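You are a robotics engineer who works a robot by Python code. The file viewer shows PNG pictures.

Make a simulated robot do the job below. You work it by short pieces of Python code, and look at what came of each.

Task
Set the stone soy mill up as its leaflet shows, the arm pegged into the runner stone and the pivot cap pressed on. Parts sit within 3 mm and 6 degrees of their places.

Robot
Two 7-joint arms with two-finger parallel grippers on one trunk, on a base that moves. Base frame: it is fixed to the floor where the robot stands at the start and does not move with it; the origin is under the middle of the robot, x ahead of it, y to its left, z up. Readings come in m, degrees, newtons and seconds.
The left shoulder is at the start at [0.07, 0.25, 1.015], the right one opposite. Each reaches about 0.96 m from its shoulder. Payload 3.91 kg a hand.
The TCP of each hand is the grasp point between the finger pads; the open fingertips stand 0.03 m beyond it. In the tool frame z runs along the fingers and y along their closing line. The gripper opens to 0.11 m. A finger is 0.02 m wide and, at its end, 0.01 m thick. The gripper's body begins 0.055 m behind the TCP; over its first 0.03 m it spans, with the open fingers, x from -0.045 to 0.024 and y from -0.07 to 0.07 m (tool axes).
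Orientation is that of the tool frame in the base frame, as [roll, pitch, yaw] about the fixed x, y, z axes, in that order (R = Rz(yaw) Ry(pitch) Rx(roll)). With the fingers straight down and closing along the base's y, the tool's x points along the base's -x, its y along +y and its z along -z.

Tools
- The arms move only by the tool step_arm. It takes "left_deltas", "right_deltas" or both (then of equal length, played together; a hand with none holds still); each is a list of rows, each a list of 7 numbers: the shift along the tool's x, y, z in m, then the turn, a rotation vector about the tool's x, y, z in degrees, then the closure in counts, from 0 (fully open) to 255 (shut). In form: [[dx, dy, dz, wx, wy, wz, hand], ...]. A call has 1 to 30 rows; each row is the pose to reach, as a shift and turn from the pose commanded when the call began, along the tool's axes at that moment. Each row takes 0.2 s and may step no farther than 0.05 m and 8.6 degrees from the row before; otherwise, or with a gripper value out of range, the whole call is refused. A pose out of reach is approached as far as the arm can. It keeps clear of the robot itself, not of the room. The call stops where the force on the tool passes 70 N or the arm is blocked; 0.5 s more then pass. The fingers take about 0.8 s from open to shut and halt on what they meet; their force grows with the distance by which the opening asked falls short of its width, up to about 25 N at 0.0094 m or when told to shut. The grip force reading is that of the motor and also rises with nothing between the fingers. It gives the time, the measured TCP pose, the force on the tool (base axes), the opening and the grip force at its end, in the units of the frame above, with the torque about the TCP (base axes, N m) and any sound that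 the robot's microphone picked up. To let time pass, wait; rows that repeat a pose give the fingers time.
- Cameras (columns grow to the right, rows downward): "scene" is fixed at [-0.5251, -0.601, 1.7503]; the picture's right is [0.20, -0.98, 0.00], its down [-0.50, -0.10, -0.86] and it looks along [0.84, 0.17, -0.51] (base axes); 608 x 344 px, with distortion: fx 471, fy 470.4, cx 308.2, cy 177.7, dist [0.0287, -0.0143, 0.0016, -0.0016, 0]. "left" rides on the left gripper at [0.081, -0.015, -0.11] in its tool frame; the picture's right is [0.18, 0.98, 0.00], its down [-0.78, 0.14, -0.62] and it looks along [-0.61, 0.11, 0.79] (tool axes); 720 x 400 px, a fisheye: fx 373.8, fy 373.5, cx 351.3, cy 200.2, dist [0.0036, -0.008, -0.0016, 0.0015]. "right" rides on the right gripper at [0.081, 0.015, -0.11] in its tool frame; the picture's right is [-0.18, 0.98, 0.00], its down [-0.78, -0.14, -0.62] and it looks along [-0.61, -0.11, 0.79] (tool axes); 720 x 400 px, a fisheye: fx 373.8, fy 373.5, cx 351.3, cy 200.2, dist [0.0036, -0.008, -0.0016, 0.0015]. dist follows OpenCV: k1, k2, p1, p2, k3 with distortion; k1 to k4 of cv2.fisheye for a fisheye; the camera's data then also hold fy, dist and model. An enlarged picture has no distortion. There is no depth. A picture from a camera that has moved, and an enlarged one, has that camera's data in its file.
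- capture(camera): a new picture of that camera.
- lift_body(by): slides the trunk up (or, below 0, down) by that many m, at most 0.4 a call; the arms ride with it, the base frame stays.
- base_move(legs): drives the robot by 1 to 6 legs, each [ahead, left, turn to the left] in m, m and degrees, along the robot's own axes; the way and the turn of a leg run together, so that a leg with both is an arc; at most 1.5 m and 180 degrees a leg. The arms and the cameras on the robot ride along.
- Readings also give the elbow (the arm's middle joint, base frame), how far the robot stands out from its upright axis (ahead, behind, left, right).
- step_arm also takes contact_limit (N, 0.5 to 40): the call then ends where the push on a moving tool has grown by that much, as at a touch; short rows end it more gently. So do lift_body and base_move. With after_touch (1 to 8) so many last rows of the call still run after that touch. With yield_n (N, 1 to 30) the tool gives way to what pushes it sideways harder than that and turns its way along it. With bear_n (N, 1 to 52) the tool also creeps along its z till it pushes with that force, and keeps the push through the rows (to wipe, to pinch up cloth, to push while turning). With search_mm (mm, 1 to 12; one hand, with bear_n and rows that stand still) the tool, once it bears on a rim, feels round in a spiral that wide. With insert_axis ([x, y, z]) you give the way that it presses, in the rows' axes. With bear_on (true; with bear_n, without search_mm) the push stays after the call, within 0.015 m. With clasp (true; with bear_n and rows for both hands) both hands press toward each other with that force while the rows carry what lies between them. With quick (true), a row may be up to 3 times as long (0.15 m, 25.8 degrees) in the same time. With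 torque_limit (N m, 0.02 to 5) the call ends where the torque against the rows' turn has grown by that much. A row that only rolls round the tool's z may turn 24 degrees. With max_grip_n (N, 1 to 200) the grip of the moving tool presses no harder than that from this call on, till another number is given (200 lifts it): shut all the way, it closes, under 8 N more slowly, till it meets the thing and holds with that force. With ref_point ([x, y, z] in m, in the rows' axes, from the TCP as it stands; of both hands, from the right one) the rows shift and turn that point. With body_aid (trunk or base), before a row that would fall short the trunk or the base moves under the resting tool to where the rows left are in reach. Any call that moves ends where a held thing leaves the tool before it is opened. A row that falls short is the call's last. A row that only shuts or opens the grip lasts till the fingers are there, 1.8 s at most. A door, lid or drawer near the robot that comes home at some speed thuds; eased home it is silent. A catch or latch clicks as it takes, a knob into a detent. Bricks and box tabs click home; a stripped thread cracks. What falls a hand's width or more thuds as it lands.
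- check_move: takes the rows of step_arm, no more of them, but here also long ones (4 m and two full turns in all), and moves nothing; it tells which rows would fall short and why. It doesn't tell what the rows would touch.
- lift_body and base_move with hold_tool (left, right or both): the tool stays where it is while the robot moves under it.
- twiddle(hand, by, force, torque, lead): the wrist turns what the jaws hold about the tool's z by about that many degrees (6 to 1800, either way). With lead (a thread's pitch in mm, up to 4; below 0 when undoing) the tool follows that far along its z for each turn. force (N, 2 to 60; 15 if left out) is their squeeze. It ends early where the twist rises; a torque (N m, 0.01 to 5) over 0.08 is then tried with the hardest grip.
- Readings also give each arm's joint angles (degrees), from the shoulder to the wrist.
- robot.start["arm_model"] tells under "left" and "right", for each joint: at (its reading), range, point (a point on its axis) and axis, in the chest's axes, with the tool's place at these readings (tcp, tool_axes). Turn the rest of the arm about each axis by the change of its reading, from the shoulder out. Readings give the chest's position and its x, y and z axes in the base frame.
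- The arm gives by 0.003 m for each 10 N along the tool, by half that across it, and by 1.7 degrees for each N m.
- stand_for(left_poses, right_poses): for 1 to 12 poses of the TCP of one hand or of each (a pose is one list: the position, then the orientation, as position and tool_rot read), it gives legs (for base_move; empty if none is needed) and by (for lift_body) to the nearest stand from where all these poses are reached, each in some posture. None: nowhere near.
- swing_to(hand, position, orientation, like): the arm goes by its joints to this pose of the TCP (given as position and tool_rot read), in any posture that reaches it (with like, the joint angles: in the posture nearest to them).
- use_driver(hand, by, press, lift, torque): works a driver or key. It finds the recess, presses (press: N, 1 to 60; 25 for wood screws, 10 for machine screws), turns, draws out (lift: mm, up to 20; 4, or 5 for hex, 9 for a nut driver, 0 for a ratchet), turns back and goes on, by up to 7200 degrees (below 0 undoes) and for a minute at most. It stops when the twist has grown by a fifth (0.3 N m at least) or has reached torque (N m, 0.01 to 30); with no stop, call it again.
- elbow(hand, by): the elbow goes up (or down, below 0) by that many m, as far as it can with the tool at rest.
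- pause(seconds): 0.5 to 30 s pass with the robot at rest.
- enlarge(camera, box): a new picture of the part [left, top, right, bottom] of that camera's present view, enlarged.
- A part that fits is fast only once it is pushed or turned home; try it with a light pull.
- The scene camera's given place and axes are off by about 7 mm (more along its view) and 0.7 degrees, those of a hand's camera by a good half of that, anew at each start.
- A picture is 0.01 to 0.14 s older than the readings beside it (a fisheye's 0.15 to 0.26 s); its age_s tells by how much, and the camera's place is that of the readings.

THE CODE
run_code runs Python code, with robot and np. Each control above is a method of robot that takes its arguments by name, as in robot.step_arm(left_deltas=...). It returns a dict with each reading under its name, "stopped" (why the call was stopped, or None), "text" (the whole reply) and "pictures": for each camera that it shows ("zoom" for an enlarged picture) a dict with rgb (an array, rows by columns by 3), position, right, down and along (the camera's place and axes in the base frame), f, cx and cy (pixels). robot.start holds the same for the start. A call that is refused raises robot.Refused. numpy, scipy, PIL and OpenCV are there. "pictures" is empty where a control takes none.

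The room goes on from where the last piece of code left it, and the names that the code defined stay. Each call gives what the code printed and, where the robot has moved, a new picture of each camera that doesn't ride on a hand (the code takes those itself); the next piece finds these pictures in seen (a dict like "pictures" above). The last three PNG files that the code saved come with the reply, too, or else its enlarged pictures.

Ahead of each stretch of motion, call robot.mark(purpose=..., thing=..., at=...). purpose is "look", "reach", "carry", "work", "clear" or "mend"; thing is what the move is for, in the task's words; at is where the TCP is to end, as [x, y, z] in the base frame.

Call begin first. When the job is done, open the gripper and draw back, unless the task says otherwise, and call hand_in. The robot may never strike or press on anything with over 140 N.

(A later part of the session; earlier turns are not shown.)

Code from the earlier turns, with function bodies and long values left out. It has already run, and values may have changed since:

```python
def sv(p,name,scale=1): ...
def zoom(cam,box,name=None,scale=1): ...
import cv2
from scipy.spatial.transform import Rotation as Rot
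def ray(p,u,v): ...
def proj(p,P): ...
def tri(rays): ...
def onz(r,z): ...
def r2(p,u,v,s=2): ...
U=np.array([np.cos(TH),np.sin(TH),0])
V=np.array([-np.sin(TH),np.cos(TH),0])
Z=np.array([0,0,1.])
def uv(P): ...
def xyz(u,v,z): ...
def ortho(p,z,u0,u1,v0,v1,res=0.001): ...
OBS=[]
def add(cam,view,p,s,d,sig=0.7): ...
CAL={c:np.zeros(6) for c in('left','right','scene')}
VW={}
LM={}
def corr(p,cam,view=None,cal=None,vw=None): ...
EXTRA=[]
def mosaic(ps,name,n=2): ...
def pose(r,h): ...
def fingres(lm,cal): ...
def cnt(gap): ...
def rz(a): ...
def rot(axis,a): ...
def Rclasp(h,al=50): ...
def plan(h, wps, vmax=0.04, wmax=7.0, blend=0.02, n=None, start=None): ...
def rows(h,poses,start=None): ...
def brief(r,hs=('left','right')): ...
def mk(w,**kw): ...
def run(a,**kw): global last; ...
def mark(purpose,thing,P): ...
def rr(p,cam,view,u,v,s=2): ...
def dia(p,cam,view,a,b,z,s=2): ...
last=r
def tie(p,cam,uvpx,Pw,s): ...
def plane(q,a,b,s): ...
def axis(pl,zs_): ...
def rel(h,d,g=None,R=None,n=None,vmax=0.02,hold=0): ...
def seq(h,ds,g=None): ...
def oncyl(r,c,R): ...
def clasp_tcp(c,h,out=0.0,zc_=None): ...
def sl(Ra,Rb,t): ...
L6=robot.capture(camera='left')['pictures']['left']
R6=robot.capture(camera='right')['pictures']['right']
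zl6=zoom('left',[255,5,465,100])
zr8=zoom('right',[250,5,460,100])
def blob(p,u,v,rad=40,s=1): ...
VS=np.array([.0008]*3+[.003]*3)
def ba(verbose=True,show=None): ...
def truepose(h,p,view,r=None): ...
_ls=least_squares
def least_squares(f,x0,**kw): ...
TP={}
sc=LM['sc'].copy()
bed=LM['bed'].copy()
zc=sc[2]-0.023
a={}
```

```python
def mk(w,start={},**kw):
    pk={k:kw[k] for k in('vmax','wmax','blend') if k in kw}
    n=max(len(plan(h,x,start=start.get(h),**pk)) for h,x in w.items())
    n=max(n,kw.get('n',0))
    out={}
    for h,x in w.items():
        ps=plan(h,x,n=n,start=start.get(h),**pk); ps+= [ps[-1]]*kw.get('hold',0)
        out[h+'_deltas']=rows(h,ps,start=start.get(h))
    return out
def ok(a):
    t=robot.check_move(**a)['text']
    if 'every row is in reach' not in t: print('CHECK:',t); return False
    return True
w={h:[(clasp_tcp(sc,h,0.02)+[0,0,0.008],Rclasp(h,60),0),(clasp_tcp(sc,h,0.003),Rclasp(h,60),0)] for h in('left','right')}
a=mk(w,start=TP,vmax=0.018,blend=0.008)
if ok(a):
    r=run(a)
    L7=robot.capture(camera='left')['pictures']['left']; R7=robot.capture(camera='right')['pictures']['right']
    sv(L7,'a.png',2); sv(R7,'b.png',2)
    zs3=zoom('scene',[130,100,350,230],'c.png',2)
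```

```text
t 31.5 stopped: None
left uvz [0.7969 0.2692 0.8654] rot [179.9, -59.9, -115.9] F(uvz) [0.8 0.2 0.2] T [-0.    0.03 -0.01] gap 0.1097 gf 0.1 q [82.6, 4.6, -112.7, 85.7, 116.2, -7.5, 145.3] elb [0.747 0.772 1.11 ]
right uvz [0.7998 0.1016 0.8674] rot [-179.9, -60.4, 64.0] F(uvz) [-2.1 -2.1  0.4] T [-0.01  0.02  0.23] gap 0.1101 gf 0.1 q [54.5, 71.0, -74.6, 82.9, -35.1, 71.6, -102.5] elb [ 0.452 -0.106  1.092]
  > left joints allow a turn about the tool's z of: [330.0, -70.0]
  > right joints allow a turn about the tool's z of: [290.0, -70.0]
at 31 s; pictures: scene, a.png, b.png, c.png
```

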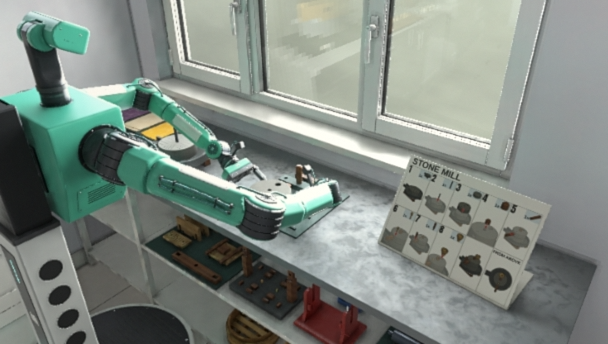

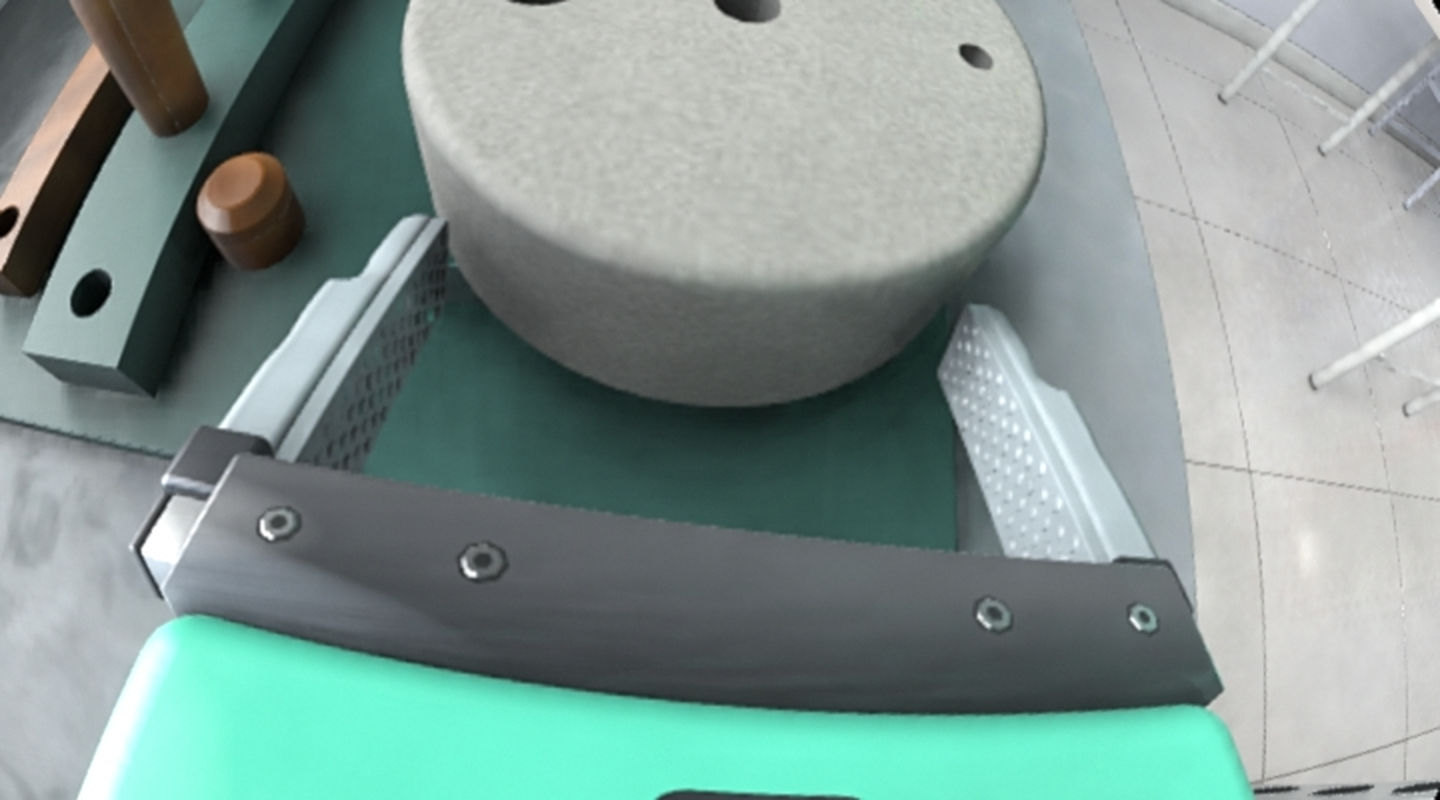

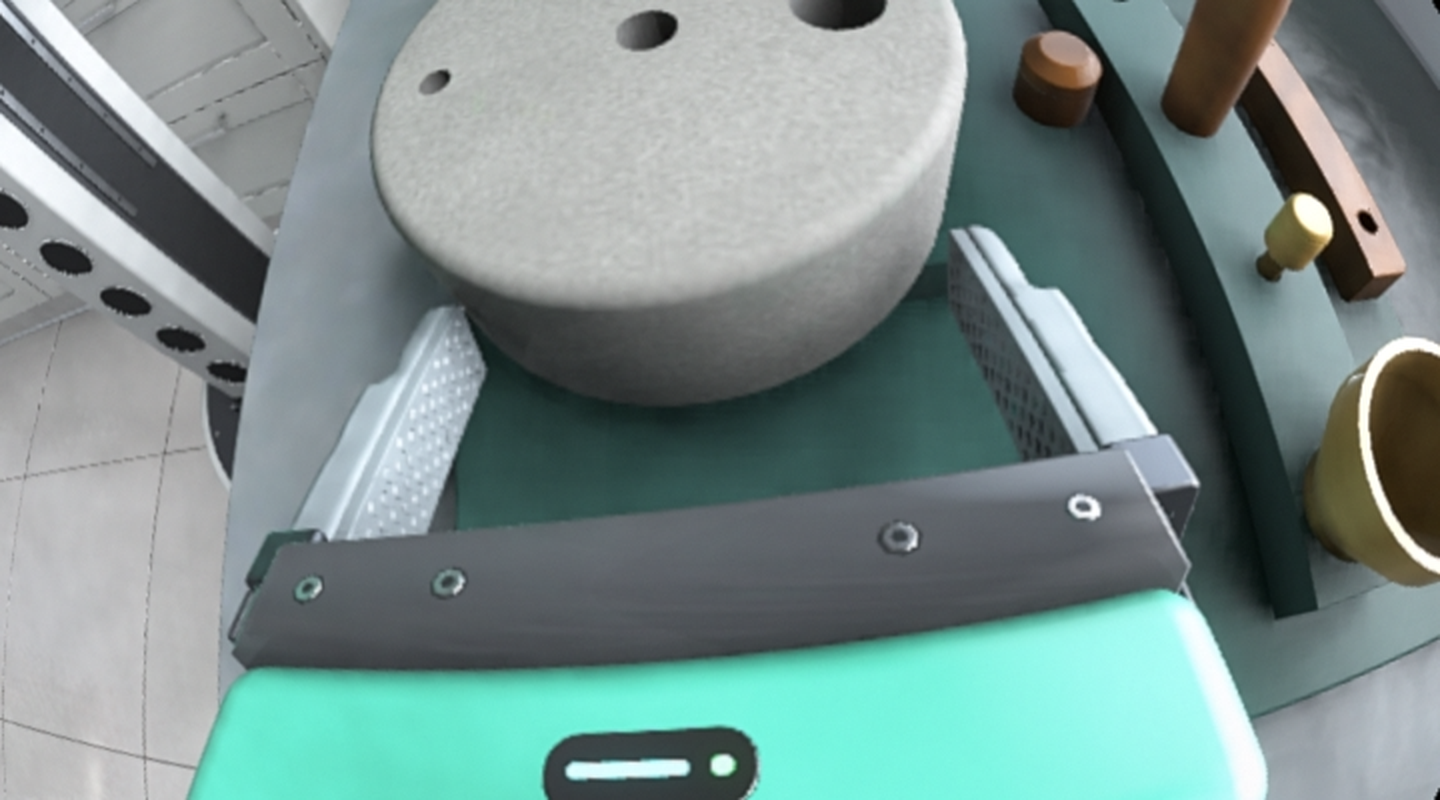

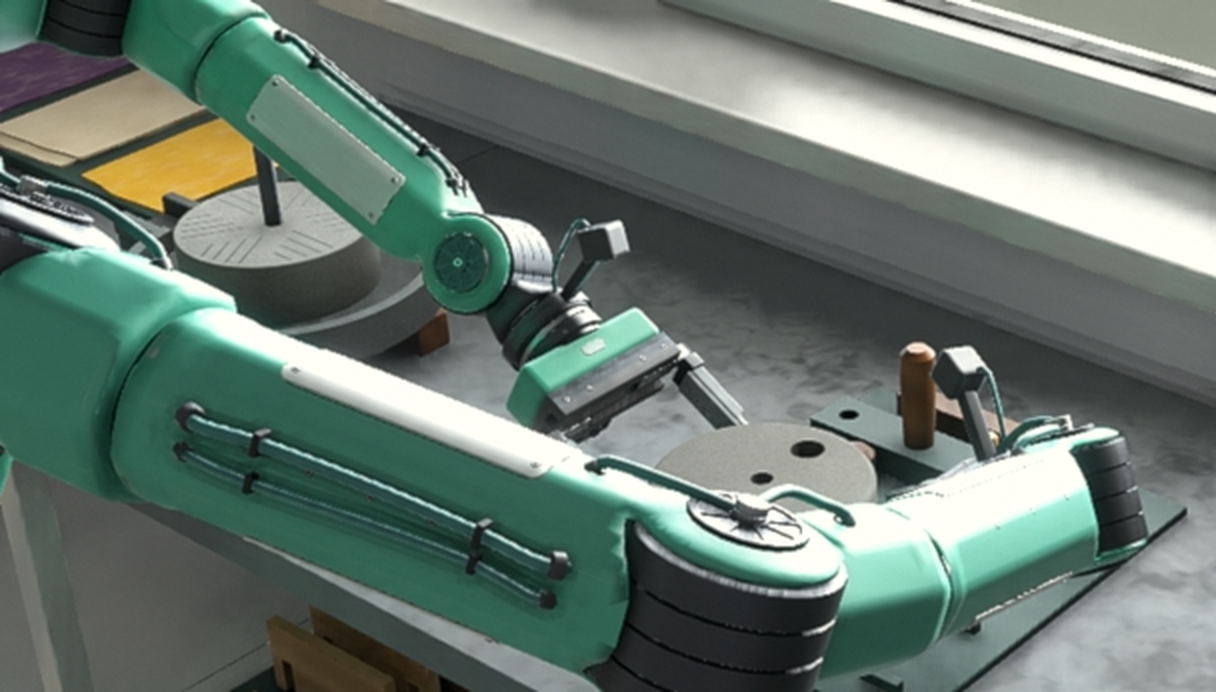

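```python
def locate(h,obs,r=None,vs=VS):
    # obs: list of (pic, world point, (u,v), sigma)
    def res(x): return np.concatenate([(proj(corr(p,h,vw=x),Pw)-q)/s for p,Pw,q,s in obs]+[x/vs])
    s=_ls(res,np.zeros(6),x_scale=0.001); VW['tmp']=s.x
    out=truepose(h,obs[0][0],'tmp',r); x=VW.pop('tmp')
    return out,x,np.abs(s.fun[:-6]).max()
zl7=zoom('left',[240,0,520,60]); zr9=zoom('right',[190,0,470,70]); mosaic([zl7,zr9],'a.png')
for cam,p in(('left',zl7),('right',zr9)):
    ob=[]
    for k,rad in(('sc',48),('feed',72),('ph',28)):
        g=proj(corr(p,cam),LM[k]); b=blob(p,*g,rad); print(cam,k,g,b); ob.append((p,LM[k],b[0],0.7))
    TP[cam],x,e=locate(cam,ob); Pt,Rt=TP[cam]
    print(cam,'off target',uv(Pt-clasp_tcp(sc,cam)),'vs reading',uv(Pt-pose(last,cam)[0]),np.degrees(Rot.from_matrix(Rt@Rclasp(cam,60).T).as_rotvec()),e)
    for sy in(-1,1):
        c=Pt+Rt@np.array([0.01,sy*0.055,0.03])-sc; print('  corner',uv(c),np.hypot(c[0],c[1]))
```

```text
left sc [327.6592 308.6355] ((331.83392333984375, 302.4364013671875), (58.6, 84.9), 0.002)
left feed [ 70.1801 257.4923] ((75.63065338134766, 251.89511108398438), (92.5, 137.4), 0.002)
left ph [613.4472 365.0913] ((615.6193237304688, 358.95684814453125), (31.7, 48.1), 0.003)
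left off target [-0.0007  0.002   0.0001] vs reading [0.0006 0.0017 0.0001] [ 0.1871 -0.0725  0.0167] 0.5997893649709698
  corner [ 0.0543  0.053  -0.023 ] 0.07590410789360524
  corner [-0.0557  0.053  -0.023 ] 0.07684184517125178
right sc [355.614  330.2128] ((354.4167785644531, 328.023681640625), (54.1, 77.8), 0.002)
right feed [589.5341 283.6656] ((587.5543823242188, 280.51287841796875), (85.2, 124.6), 0.003)
right ph [ 94.5088 383.1185] ((94.14019012451172, 381.5641784667969), (29.6, 44.2), 0.003)
right off target [ 0.0016 -0.0041  0.0021] vs reading [ 0.0001 -0.0007  0.0001] [ 0.3784 -0.026   0.0006] 0.3863867058623782
  corner [-0.0534 -0.0551 -0.0206] 0.07667983148085254
  corner [ 0.0566 -0.0551 -0.0209] 0.0789826427664199
at 31 s; pictures: a.png
```

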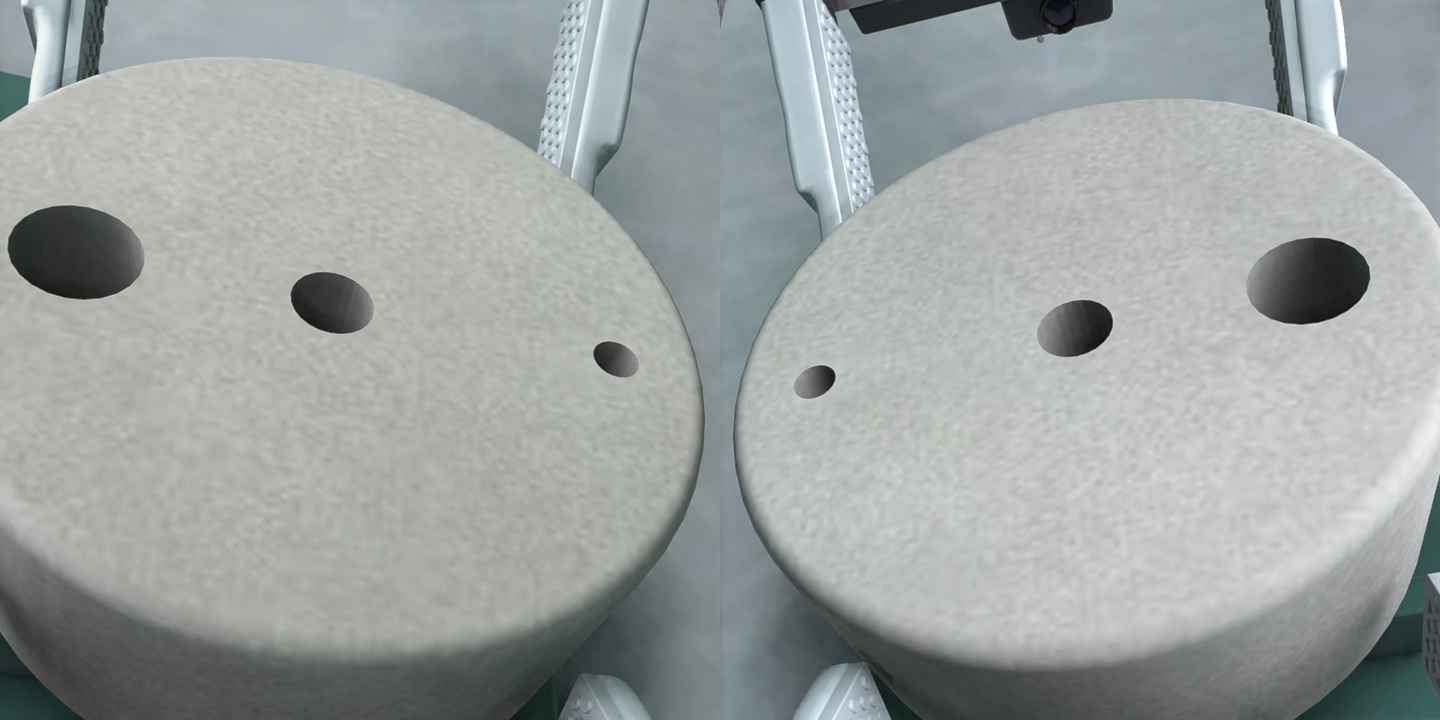

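```python
def seq2(dl,dr):
    a=seq('left',dl); a.update(seq('right',dr)); return a
def refp(c):
    P,Rm=pose(last,'right'); return [float(x) for x in Rm.T@(c-P)]
mark('reach','runner stone',clasp_tcp(sc,'right'))
n=8
a=seq2([xyz(0.0007,0,0)]*n,[xyz(-0.0019,0,-0.0018)]*n)
mid=np.array([sc[0],sc[1],zc])
r=run(a,clasp=True,bear_n=40,ref_point=refp(mid))
```

```text
t 33.2 stopped: None
left uvz [0.7986 0.2677 0.866 ] rot [179.8, -59.1, -116.1] F(uvz) [-7.4 42.3  5.7] T [ 0.12 -0.09 -0.21] gap 0.1098 gf 0.7 q [82.5, 3.9, -112.3, 84.5, 116.4, -8.9, 145.3] elb [0.748 0.77  1.113]
right uvz [0.7975 0.1056 0.8675] rot [180.0, -59.2, 64.0] F(uvz) [ -3.9 -39.9  -2. ] T [-0.31  0.15  0.49] gap 0.11 gf 1.1 q [54.5, 71.2, -74.5, 84.0, -36.4, 70.8, -101.6] elb [ 0.448 -0.104  1.092]
  > left_mean force: [9.8, 34.0, 3.94]
  > right_mean force: [-17.74, -26.85, -1.4]
  > left joints allow a turn about the tool's z of: [330.0, -60.0]
  > right joints allow a turn about the tool's z of: [290.0, -70.0]
at 33 s; pictures: scene
```

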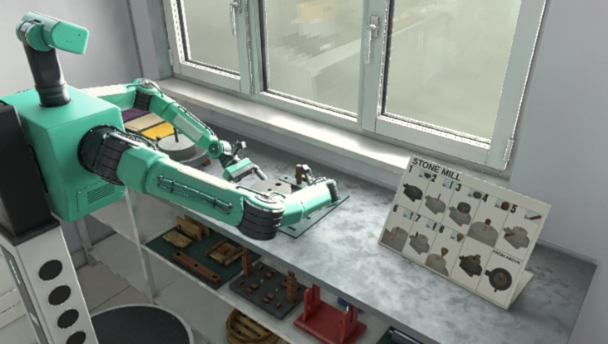

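```python
def stone_in(cam,p,guess):
    # guess: dict of world points; returns pixel centres of the three holes
    d={}
    for k,rad in(('sc',48),('feed',72),('ph',28)):
        g=proj(corr(p,cam),guess[k]); b=blob(p,*g,rad); d[k]=b[0]
        if b[2]>0.01: print('poor',cam,k,b)
    return d
def look2():
    return zoom('left',[240,0,520,60]),zoom('right',[190,0,470,70])
A0,B0=look2(); dl0=stone_in('left',A0,LM); dr0=stone_in('right',B0,LM); print(dl0,dr0)
mark('carry','runner stone',clasp_tcp(bed,'right',0,bed[2]+0.031))
ds=[np.array([0,0,z]) for z in(0.002,0.006,0.011,0.017,0.023,0.028,0.03,0.03,0.03)]
r=run(seq2(ds,ds),clasp=True,bear_n=42,ref_point=refp(mid))
A1,B1=look2(); G={k:LM[k]+[0,0,0.028] for k in('sc','feed','ph')}
dl1=stone_in('left',A1,G); dr1=stone_in('right',B1,G); print(dl1,dr1); mosaic([A1,B1],'a.png')
```

```text
{'sc': (340.0614929199219, 315.6563720703125), 'feed': (81.4050064086914, 264.3790588378906), 'ph': (626.4564208984375, 373.03485107421875)} {'sc': (373.30572509765625, 329.8224792480469), 'feed': (615.3004150390625, 282.31268310546875), 'ph': (104.28871154785156, 383.1272888183594)}
t 35.2 stopped: None
left uvz [0.8003 0.2662 0.8884] rot [179.8, -57.7, -116.4] F(uvz) [  0.3  42.3 -13.3] T [ 0.73 -0.07 -0.44] gap 0.1101 gf 0.5 q [87.2, 3.3, -113.8, 86.2, 117.1, -9.3, 148.8] elb [0.748 0.765 1.145]
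right uvz [0.8008 0.1045 0.8923] rot [-180.0, -58.6, 63.7] F(uvz) [  0.2 -42.1 -10.3] T [-0.65  0.03  0.38] gap 0.11 gf 0.8 q [56.3, 73.1, -73.3, 86.9, -37.4, 71.0, -98.1] elb [ 0.444 -0.11   1.106]
  > left_mean force: [18.79, 38.19, -13.97]
  > right_mean force: [-18.58, -38.13, -10.21]
  > left joints allow a turn about the tool's z of: [330.0, -60.0]
  > right joints allow a turn about the tool's z of: [280.0, -80.0]
poor left ph ((677.6141357421875, 357.09954833984375), (37.2, 49.7), 0.166)
poor right sc ((355.4052429199219, 313.3291931152344), (79.3, 89.1), 0.119)
poor right ph ((72.61902618408203, 360.70843505859375), (32.2, 46.2), 0.148)
{'sc': (344.4085998535156, 306.02325439453125), 'feed': (78.16321563720703, 252.92413330078125), 'ph': (677.6141357421875, 357.09954833984375)} {'sc': (355.4052429199219, 313.3291931152344), 'feed': (614.4371948242188, 288.3194885253906), 'ph': (72.61902618408203, 360.70843505859375)}
at 35 s; pictures: scene, a.png
```

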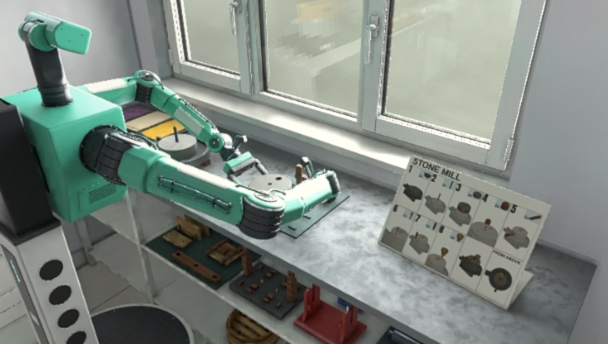

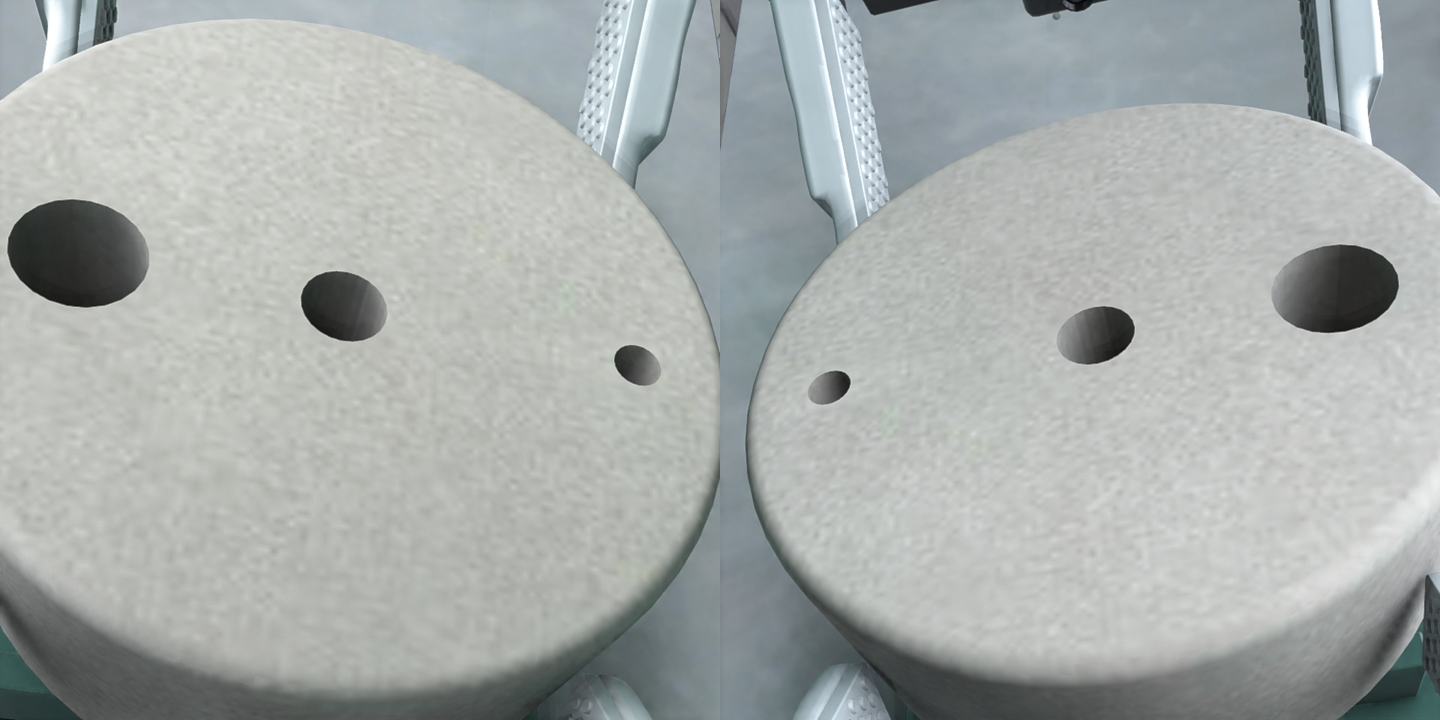

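```python
from scipy.ndimage import map_coordinates
HO={'sc':0.0,'feed':0.046,'ph':-0.055}
def spose(x): return x[:3],Rot.from_rotvec(x[3:]).as_matrix()@np.array([U,V,Z]).T
def rim_pts(q,c,Rs,angs,R=0.075,rho=0.003,w=14):
    img=cv2.GaussianBlur(np.asarray(q['rgb']).astype('float32'),(0,0),1.0); out=[]
    for a_ in np.radians(angs):
        e=Rs@np.array([np.cos(a_),np.sin(a_),0]); t=Rs@np.array([-np.sin(a_),np.cos(a_),0]); C=c+e*(R-rho)-Rs[:,2]*rho
        d=C-q['position']; n=np.cross(t,d); n/=np.linalg.norm(n); n*=np.sign(n@(e+Rs[:,2]))
        p0=proj(q,C+n*rho); nn=proj(q,C+n*rho*2)-p0; nn/=np.linalg.norm(nn); tt=np.array([-nn[1],nn[0]])
        if not(w<p0[0]<img.shape[1]-w and w<p0[1]<img.shape[0]-w): continue
        s=np.arange(-w,w,0.25); g=0
        for ch in range(3):
            pr_=np.mean([map_coordinates(img[...,ch],[p0[1]+s*nn[1]+k*tt[1],p0[0]+s*nn[0]+k*tt[0]],order=1) for k in range(-4,5)],0)
            g=g+np.gradient(pr_)**2
        out.append(p0+s[np.argmax(g)]*nn)
    return out
def rimres(q,c,Rs,pts,R=0.075,rho=0.003):
    th=np.linspace(0,2*np.pi,1440); E=(Rs@np.array([np.cos(th),np.sin(th),0*th])).T; C=c+E*(R-rho)-Rs[:,2]*rho
    out=[]
    for u_,v_ in pts:
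        o,d=ray(q,u_,v_); Dv=C-o; dist=np.linalg.norm(Dv-np.outer(Dv@d,d),axis=1); i=np.argmin(dist)
        t=np.cross(Rs[:,2],E[i]); n=np.cross(t,d); n/=np.linalg.norm(n); n*=np.sign(n@(E[i]+Rs[:,2]))
        out.append((o-C[i])@n-rho)
    return np.array(out)
def fit_stone(pics,holes,c0,x0=None,vs=VS,show=True):
    x=np.r_[c0,0,0,0] if x0 is None else x0; vw={h:np.zeros(6) for h in pics}; hs=list(pics)
    rims={h:[] for h in hs}
    for it in range(3):
        def res(y):
            c,Rs=spose(y[:6]); out=[y[3:6]/0.1]
            for i,h in enumerate(hs):
                v=y[6+6*i:12+6*i]; q=corr(pics[h],h,vw=v); out.append(v/vs)
                for k,p_ in holes[h].items(): out.append((proj(q,c+Rs[:,0]*HO[k])-p_)/0.6)
                if rims[h]: out.append(rimres(q,c,Rs,rims[h],*RIM)/0.0004)
            return np.concatenate(out)
        s=_ls(res,np.concatenate([x]+[vw[h] for h in hs]),x_scale=0.001,loss='soft_l1'); x=s.x[:6]
        for i,h in enumerate(hs): vw[h]=s.x[6+6*i:12+6*i]
        if it<2:
            for h in hs:
                q=corr(pics[h],h,vw=vw[h]); m=-90 if h=='left' else 90
                rims[h]=rim_pts(q,*spose(x),np.arange(m-66,m+67,6),*RIM,w=22 if it==0 else 8)
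    c,Rs=spose(x)
    if show: print('stone',uv(c),'tilt about u,v / yaw',np.round(uv(np.degrees(x[3:])),2),'rms',round(float(np.sqrt((s.fun**2).mean())),2),{h:np.round(np.median(rimres(corr(pics[h],h,vw=vw[h]),c,Rs,rims[h],*RIM))*1000,2) for h in hs})
    return x,vw
RIM=(0.075,0.003)
fit_stone({'left':zl6,'right':zr8},{'left':d_L6,'right':d_R6},sc)
fit_stone({'left':A0,'right':B0},{'left':dl0,'right':dr0},sc)
def holes_near(p,d): return {k:blob(p,*d[k],rad)[0] for k,rad in(('sc',56),('feed',84),('ph',32))}
dl1=holes_near(A1,{'sc':(344,306),'feed':(78,253),'ph':(637,365)}); dr1=holes_near(B1,{'sc':(376,335),'feed':(614,288),'ph':(109,387)})
xs,vws=fit_stone({'left':A1,'right':B1},{'left':dl1,'right':dr1},sc+[0,0,0.022])
```

```text
stone [0.7982 0.1854 0.8837] tilt about u,v / yaw [-0.13  0.01  0.51] rms 1.26 {'left': np.float64(-0.14), 'right': np.float64(-0.23)}
stone [0.7988 0.1849 0.8818] tilt about u,v / yaw [-0.11  0.03  0.34] rms 1.12 {'left': np.float64(-0.12), 'right': np.float64(-0.13)}
stone [0.8012 0.1847 0.9064] tilt about u,v / yaw [-2.64 -0.04  0.08] rms 1.12 {'left': np.float64(-0.13), 'right': np.float64(-0.11)}
at 35 s; pictures: none, as the robot has not moved
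```

```python
RC={'left':Rclasp('left',60),'right':Rot.from_rotvec(np.radians([0.15,0,-0.2])).as_matrix()@Rclasp('right',60)}  # commanded orientations
def carry(ds,rv=np.zeros(3),f=42,c=None,fr=None,**kw):
    n=len(ds); a={}
    fr=np.clip(np.arange(1,n+1)/max(1,n-2),0,1) if fr is None else fr
    for h in('left','right'):
        a[h+'_deltas']=[[float(x) for x in np.r_[RC[h].T@d,RC[h].T@(rv*k),0]] for d,k in zip(ds,fr)]
    P,_=pose(last,'right'); Pl,_=pose(last,'left'); c=(P+Pl)/2-[0,0,0.007] if c is None else c
    r=run(a,clasp=True,bear_n=f,ref_point=[float(x) for x in RC['right'].T@(c-P)],**kw)
    for h in RC: RC[h]=Rot.from_rotvec(np.radians(rv)).as_matrix()@RC[h]
    return r
def path(pts,vmax,blend=0.02,hold=1):
    ps=plan('right',[(p,np.eye(3),0) for p in pts],vmax=vmax,blend=blend,start=(np.zeros(3),np.eye(3)))
    return [p[0] for p in ps]+[ps[-1][0]]*hold
def stone_now(c_guess,dl,dr):
    A,B=look2(); dl=holes_near(A,dl); dr=holes_near(B,dr)
    x,vw=fit_stone({'left':A,'right':B},{'left':dl,'right':dr},c_guess); return A,B,dl,dr,x,vw
p0={h:pose(last,h)[0] for h in('left','right')}
d1=xyz(0.003,0.09,0.075)
r=carry(path([xyz(0,0.03,0.04),d1],0.022),rv=2.5*U)
print({h:uv(pose(last,h)[0]-p0[h]-d1) for h in p0})
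A2,B2,dl2,dr2,xs,vws=stone_now(xs[:3]+d1,dl1,dr1); print(dl2,dr2)
```

```text
t 37.5 stopped: None
left uvz [0.8044 0.3558 0.9671] rot [179.5, -55.7, -115.6] F(uvz) [  1.1  33.8 -10.7] T [ 0.66  0.07 -0.1 ] gap 0.11 gf 0.6 q [97.6, 16.3, -113.3, 100.4, 118.5, -13.4, 152.1] elb [0.736 0.854 1.217]
right uvz [0.8044 0.1939 0.9618] rot [179.9, -61.1, 63.9] F(uvz) [ -0.3 -34.5 -13.6] T [-0.63 -0.07  0.18] gap 0.11 gf 0.1 q [60.5, 71.6, -70.4, 99.0, -39.1, 64.5, -84.1] elb [ 0.458 -0.107  1.109]
  > left joints allow a turn about the tool's z of: [330.0, -60.0]
  > right joints allow a turn about the tool's z of: [270.0, -90.0]
{'left': array([ 0.0011, -0.0003,  0.0037]), 'right': array([ 0.0006, -0.0007, -0.0055])}
stone [0.8036 0.2726 0.9778] tilt about u,v / yaw [-0.3   2.53 -1.57] rms 3.21 {'left': np.float64(0.17), 'right': np.float64(0.09)}
{'sc': (349.83746337890625, 304.9677429199219), 'feed': (81.26933288574219, 261.36016845703125), 'ph': (636.5431518554688, 362.6957702636719)} {'sc': (373.3139953613281, 345.5430908203125), 'feed': (613.2329711914062, 321.255126953125), 'ph': (114.39109802246094, 390.8294982910156)}
at 38 s; pictures: scene, 092_zoom.png, 093_zoom.png
```

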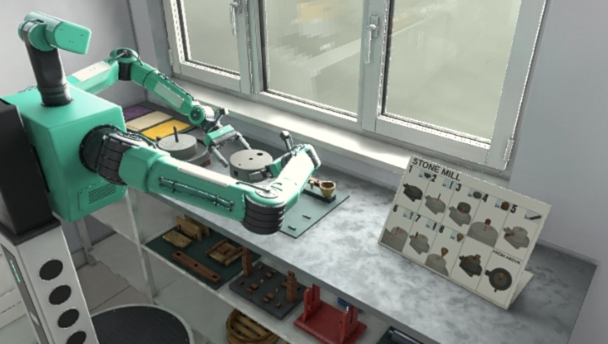

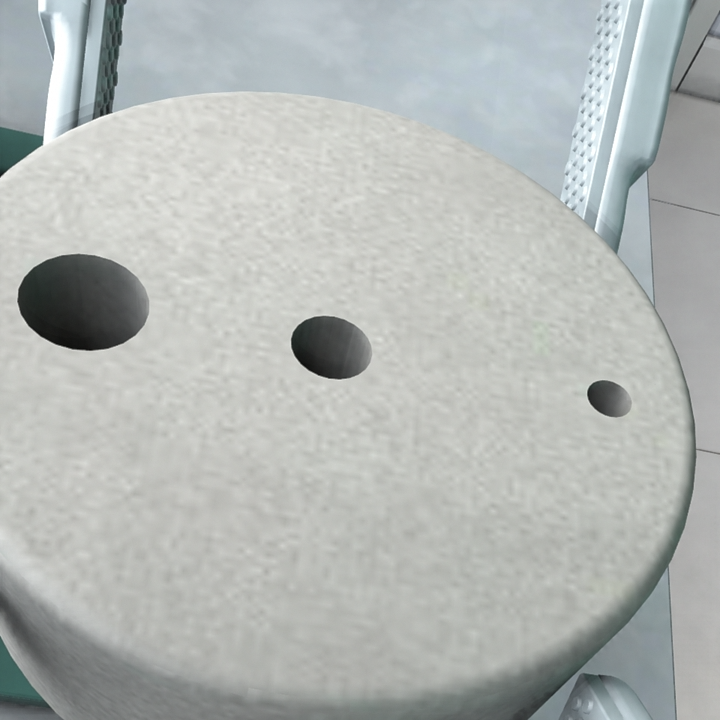

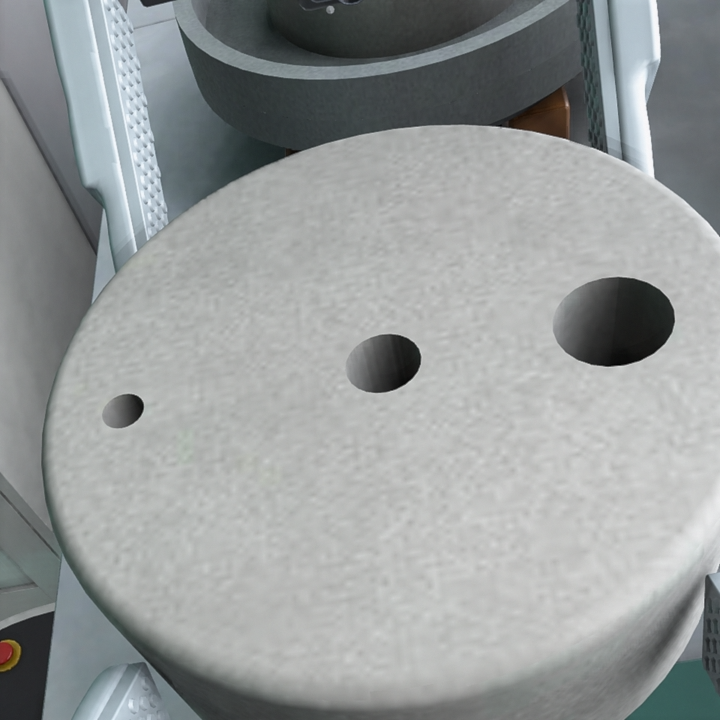

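```python
dl2=holes_near(A2,{'sc':(331,347),'feed':(83,302),'ph':(609,398)}); dr2=holes_near(B2,{'sc':(383,363),'feed':(614,321),'ph':(123,411)})
xs,vws=fit_stone({'left':A2,'right':B2},{'left':dl2,'right':dr2},xs[:3])
def contacts(xs,vws,pics):
    c,Rs=spose(xs)
    for h in('left','right'):
        VW['tmp']=vws[h]; Pt,Rt=truepose(h,pics[h],'tmp'); VW.pop('tmp')
        print(h,[np.round(Rs.T@(Pt+Rt@np.array([0.01,sy*0.055,0.03])-c)*1000,1) for sy in(-1,1)])
contacts(xs,vws,{'left':A2,'right':B2})
```

```text
stone [0.8054 0.2725 0.9736] tilt about u,v / yaw [2.12 1.02 0.51] rms 1.01 {'left': np.float64(-0.13), 'right': np.float64(-0.11)}
left [array([ 55.7,  51.1, -15.4]), array([-54.3,  51.9, -17. ])]
right [array([-56.7, -47.9, -16.4]), array([ 53.3, -49.1, -14.3])]
at 38 s; pictures: none, as the robot has not moved
```

```python
A3,B3=look2(); dl3=holes_near(A3,dl2); dr3=holes_near(B3,dr2); print(dl2,dl3); print(dr2,dr3)
MT={}
for h,p in(('left',A2),('right',B2)):
    P,Rm=pose(last,h); q=corr(p,h,vw=np.zeros(6)); A=np.array([q['right'],q['down'],q['along']]).T
    MT[h]=(A.T@(P-q['position']),A.T@Rm)
def tool_from(p,h,vw):
    q=corr(p,h,vw=vw); A=np.array([q['right'],q['down'],q['along']]).T
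    return q['position']+A@MT[h][0],A@MT[h][1]
def contacts(xs,vws,pics):
    c,Rs=spose(xs)
    for h in('left','right'):
        Pt,Rt=tool_from(pics[h],h,vws[h])
        print(' ',h,[np.round(Rs.T@(Pt+Rt@np.array([0.01,sy*0.055,0.03])-c)*1000,1) for sy in(-1,1)])
for A,B,dl,dr,c in((A0,B0,dl0,dr0,sc),(A1,B1,dl1,dr1,sc+[0,0,0.024])):
    x_,v_=fit_stone({'left':A,'right':B},{'left':dl,'right':dr},c); contacts(x_,v_,{'left':A,'right':B})
print(last['text'])
```

```text
{'sc': (331.0845947265625, 347.08343505859375), 'feed': (83.0424575805664, 301.7838134765625), 'ph': (609.0174560546875, 398.3237609863281)} {'sc': (331.0911560058594, 347.08233642578125), 'feed': (83.04951477050781, 301.79168701171875), 'ph': (609.0052490234375, 398.3250427246094)}
{'sc': (382.8098449707031, 363.0206298828125), 'feed': (613.2354125976562, 321.2464904785156), 'ph': (122.49333953857422, 410.6650390625)} {'sc': (382.73284912109375, 363.0289306640625), 'feed': (613.2305297851562, 321.23834228515625), 'ph': (122.49900817871094, 410.66400146484375)}
stone [0.7988 0.1849 0.8818] tilt about u,v / yaw [-0.11  0.03  0.34] rms 1.12 {'left': np.float64(-0.12), 'right': np.float64(-0.13)}
  left [array([ 55.7,  50.7, -23.9]), array([-54.3,  51.7, -23.9])]
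  right [array([-56.3, -48.1, -23.6]), array([ 53.7, -48.3, -23.7])]
stone [0.8012 0.1847 0.9064] tilt about u,v / yaw [-2.64 -0.04  0.08] rms 1.12 {'left': np.float64(-0.13), 'right': np.float64(-0.11)}
  left [array([ 55.8,  50.6, -23.9]), array([-54.2,  51.7, -23.8])]
  right [array([-56.3, -48. , -23.5]), array([ 53.7, -48.2, -23.5])]
time: 37.5
left_position: [0.879, -0.0328, 0.9671]
left_tool_rot: [179.5, -55.7, -115.6]
left_force: [15.8, 29.9, -10.7]
left_wrist_torque: [0.62, -0.23, -0.1]
left_finger_gap: 0.11
left_gripper_force: 0.6
left_joint angles: [97.6, 16.3, -113.3, 100.4, 118.5, -13.4, 152.1]
left_elbow: [1.036, 0.4446, 1.2174]
right_position: [0.808, -0.1784, 0.9618]
right_tool_rot: [179.9, -61.1, 63.9]
right_force: [-15.4, -30.9, -13.6]
right_wrist_torque: [-0.6, 0.21, 0.18]
right_finger_gap: 0.11
right_gripper_force: 0.1
right_joint angles: [60.5, 71.6, -70.4, 99.0, -39.1, 64.5, -84.1]
right_elbow: [0.3646, -0.2971, 1.1087]
left joints allow a turn about the tool's z of: [330.0, -60.0]
right joints allow a turn about the tool's z of: [270.0, -90.0]
trunk travel left (down, up): [-0.606, 0.334]
robot x, y, heading: [0.475, 0.3525, -27.6]
stands out: [0.61, 0.29, 0.414, 0.701]
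chest position: [0.4797, 0.3427, 1.1726]
chest axes: [[0.8872, -0.4613, -0.0057], [0.4613, 0.8872, 0.0026], [0.0039, -0.0049, 1.0]]
at 38 s; pictures: 095_zoom.png, 096_zoom.png
```

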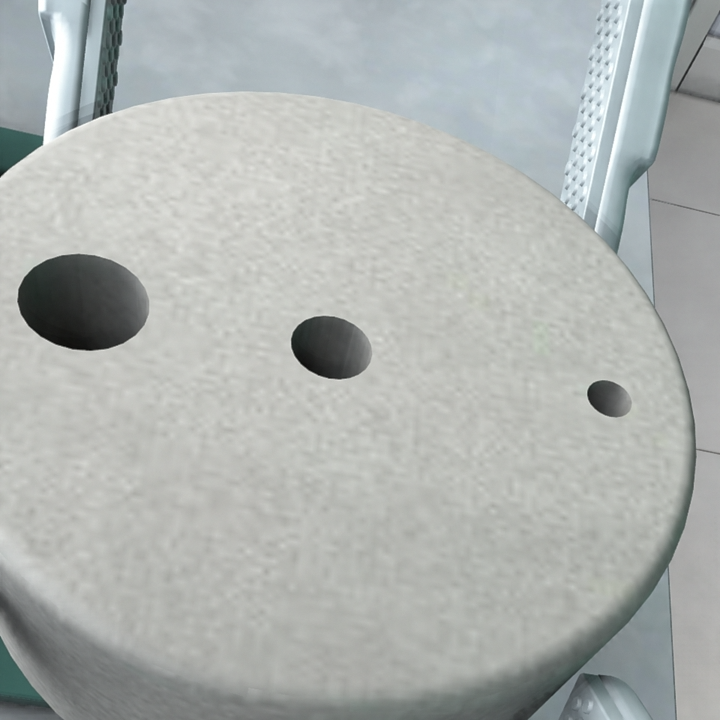

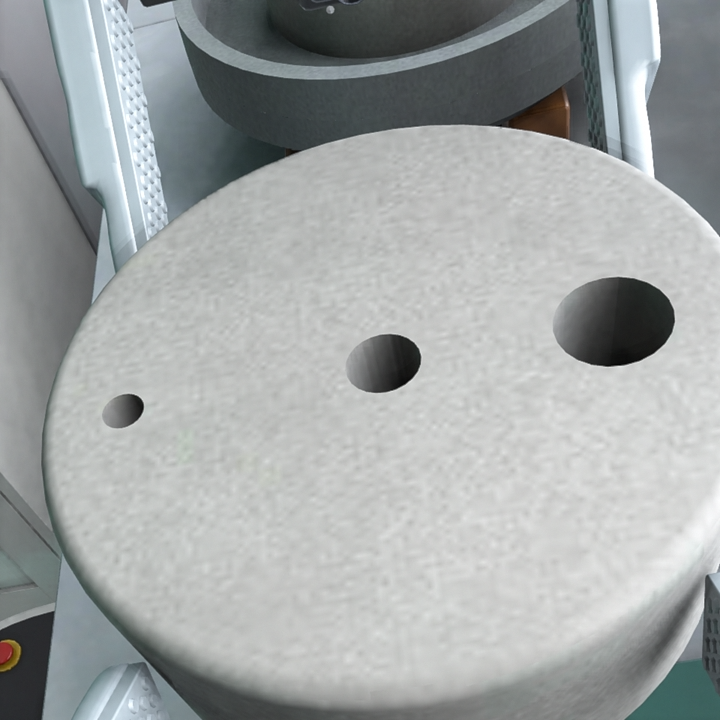

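```python
def spath(pts,n,ramp=4,blend=0.02):
    ps=plan('right',[(p,np.eye(3),0) for p in pts],vmax=0.001,blend=blend,start=(np.zeros(3),np.eye(3)))
    Pp=np.array([np.zeros(3)]+[p[0] for p in ps]); S=np.r_[0,np.cumsum(np.linalg.norm(np.diff(Pp,axis=0),axis=1))]
    t=np.arange(1,n+1.); f=np.where(t<ramp,t**2/(2*ramp),np.where(t>n-ramp,n-ramp-(n-t)**2/(2*ramp),t-ramp/2))/(n-ramp)
    return [np.array([np.interp(x*S[-1],S,Pp[:,i]) for i in range(3)]) for x in f]
def stone_now(c_guess):
    global dlN,drN
    A,B=look2()
    def find(p,d0):
        g=cv2.GaussianBlur(cv2.cvtColor(np.asarray(p['rgb']).astype('uint8'),cv2.COLOR_RGB2GRAY),(0,0),2)
        out={}
        for k,rad in(('sc',56),('feed',84),('ph',32)):
            u_,v_=d0[k]; y0,x0=max(0,int(v_-75)),max(0,int(u_-60)); sub=cv2.GaussianBlur(g[y0:int(v_+75),x0:int(u_+60)].astype('float32'),(0,0),rad*0.3)
            j=np.unravel_index(np.argmin(sub),sub.shape); b=blob(p,x0+j[1],y0+j[0],rad*1.15); b=blob(p,*b[0],rad)
            if b[2]>0.01: print('poor',k,b)
            else: out[k]=b[0]
        return out
    dl=find(A,dlN); dr=find(B,drN); dlN={**dlN,**dl}; drN={**drN,**dr}
    x,vw=fit_stone({'left':A,'right':B},{'left':dl,'right':dr},c_guess); contacts(x,vw,{'left':A,'right':B})
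    mosaic([A,B],'a.png')
    return A,B,x,vw
dlN,drN=dl2,dr2
p0={h:pose(last,h)[0] for h in('left','right')}
d1=xyz(0.003,0.11,0.055)
ds=[np.zeros(3)]*4+spath([d1],16); ds+=[ds[-1]]*3
r=carry(ds,f=52)
print({h:uv(pose(last,h)[0]-p0[h]-d1) for h in p0})
A,B,xs,vws=stone_now(xs[:3]+d1)
```

```text
t 42.4 stopped: None
left uvz [0.8084 0.4655 1.0239] rot [179.1, -55.2, -115.3] F(uvz) [  1.9  52.2 -10.7] T [ 0.8  -0.03 -0.19] gap 0.11 gf 0.3 q [98.5, 33.9, -106.0, 109.6, 121.4, -25.3, 145.9] elb [0.696 0.97  1.218]
right uvz [0.8075 0.3047 1.0178] rot [-179.7, -60.9, 63.3] F(uvz) [ -1.7 -51.9 -13.7] T [-0.76  0.05  0.4 ] gap 0.1102 gf 0.4 q [67.1, 64.2, -70.2, 108.2, -47.2, 56.3, -65.2] elb [ 0.508 -0.088  1.104]
  > left_mean force: [24.11, 45.4, -10.27]
  > right_mean force: [-23.19, -45.98, -13.58]
  > left joints allow a turn about the tool's z of: [330.0, -60.0]
  > right joints allow a turn about the tool's z of: [280.0, -120.0]
{'left': array([ 0.0009, -0.0004,  0.0018]), 'right': array([0.0001, 0.0009, 0.001 ])}
stone [0.8096 0.3845 1.0291] tilt about u,v / yaw [2.24 1.26 0.56] rms 1.25 {'left': np.float64(-0.09), 'right': np.float64(-0.26)}
  left [array([ 55.7,  50.8, -15.4]), array([-54.3,  51.7, -16.8])]
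  right [array([-56.8, -47.7, -16.3]), array([ 53.1, -49.2, -13.9])]
at 42 s; pictures: scene, a.png
```

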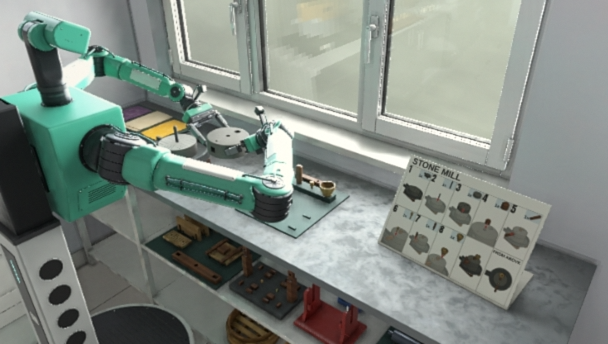

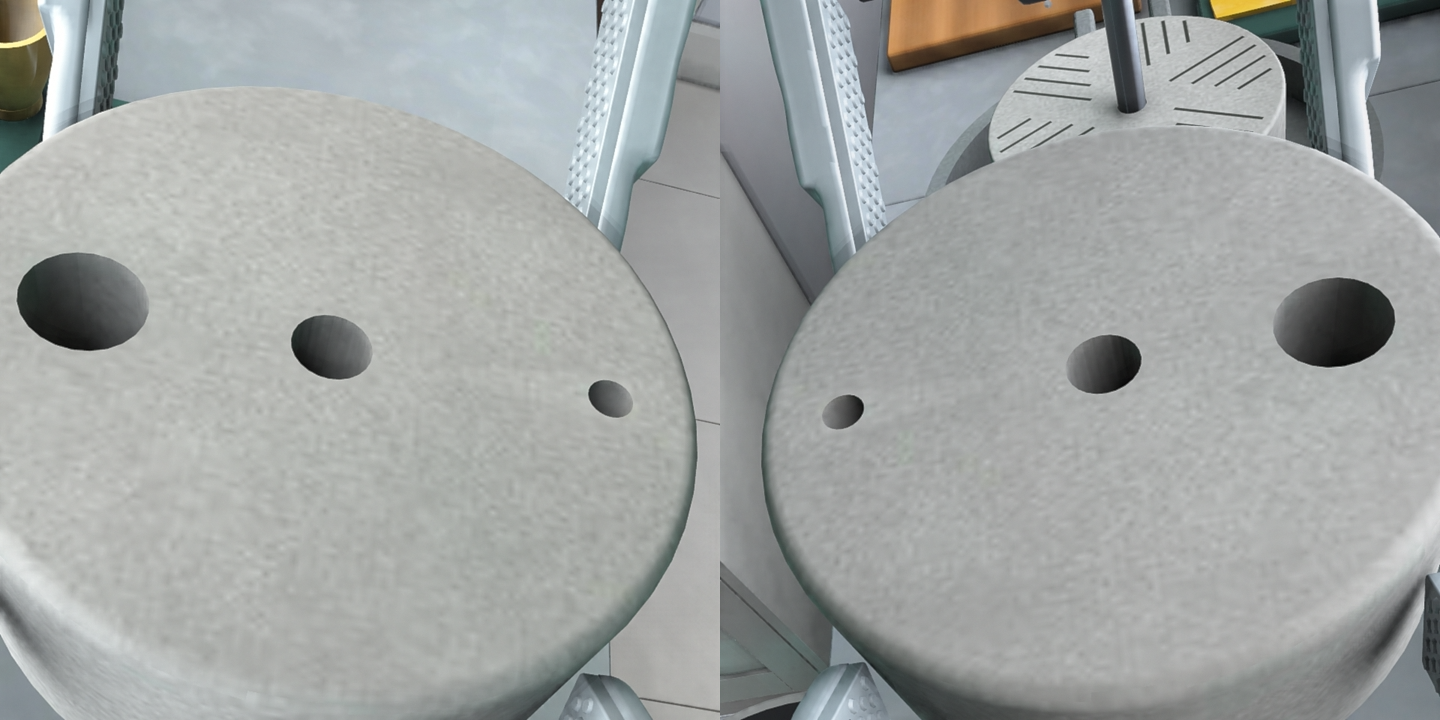

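```python
def zat(r,c):
    o,d=r; t=((c-o)[:2]@d[:2])/(d[:2]@d[:2]); return o+d*t
print('pin top',uv(zat(rr(zs3,'scene','S',262,138),bed)) if False else '')
p0={h:pose(last,h)[0] for h in('left','right')}
d1=xyz(0.005,0.16,0.019)
ds=spath([xyz(0.002,0.06,0.018),d1],21); ds+=[ds[-1]]*2
r=carry(ds,rv=-1.75*U-1.2*V,f=52)
print({h:uv(pose(last,h)[0]-p0[h]-d1) for h in p0})
A,B,xs,vws=stone_now(xs[:3]+d1)
zs4=zoom('scene',[140,100,260,180],'c.png',2)
L8=robot.capture(camera='left')['pictures']['left']; sv(L8,'b.png',2)
```

```text
pin top 
t 47.2 stopped: None
left uvz [0.8131 0.6288 1.0434] rot [-178.3, -57.4, -117.3] F(uvz) [ -0.2  52.1 -10.9] T [ 0.74  0.03 -0.34] gap 0.1101 gf 0.4 q [90.3, 57.4, -94.0, 113.7, 130.2, -41.2, 126.8] elb [0.591 1.092 1.172]
right uvz [0.8151 0.4681 1.0388] rot [177.6, -59.1, 66.0] F(uvz) [ -0.3 -51.3 -13.4] T [-0.78 -0.01  0.35] gap 0.1102 gf 1.1 q [75.6, 46.2, -76.9, 111.1, -64.9, 44.9, -41.7] elb [ 0.613 -0.014  1.105]
  > left_mean force: [23.32, 46.59, -10.4]
  > right_mean force: [-22.96, -46.4, -13.7]
  > left joints allow a turn about the tool's z of: [310.0, -70.0]
  > right joints allow a turn about the tool's z of: [300.0, -130.0]
{'left': array([-0.0003,  0.0033,  0.0005]), 'right': array([0.0026, 0.0033, 0.002 ])}
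stone [0.8136 0.5448 1.0504] tilt about u,v / yaw [ 2.27 -0.05  0.72] rms 1.0 {'left': np.float64(-0.09), 'right': np.float64(-0.09)}
  left [array([ 55.5,  50.8, -15.3]), array([-54.5,  51.5, -17. ])]
  right [array([-56.8, -47.7, -16.3]), array([ 53.2, -49. , -14.1])]
at 47 s; pictures: scene, a.png, c.png, b.png
```

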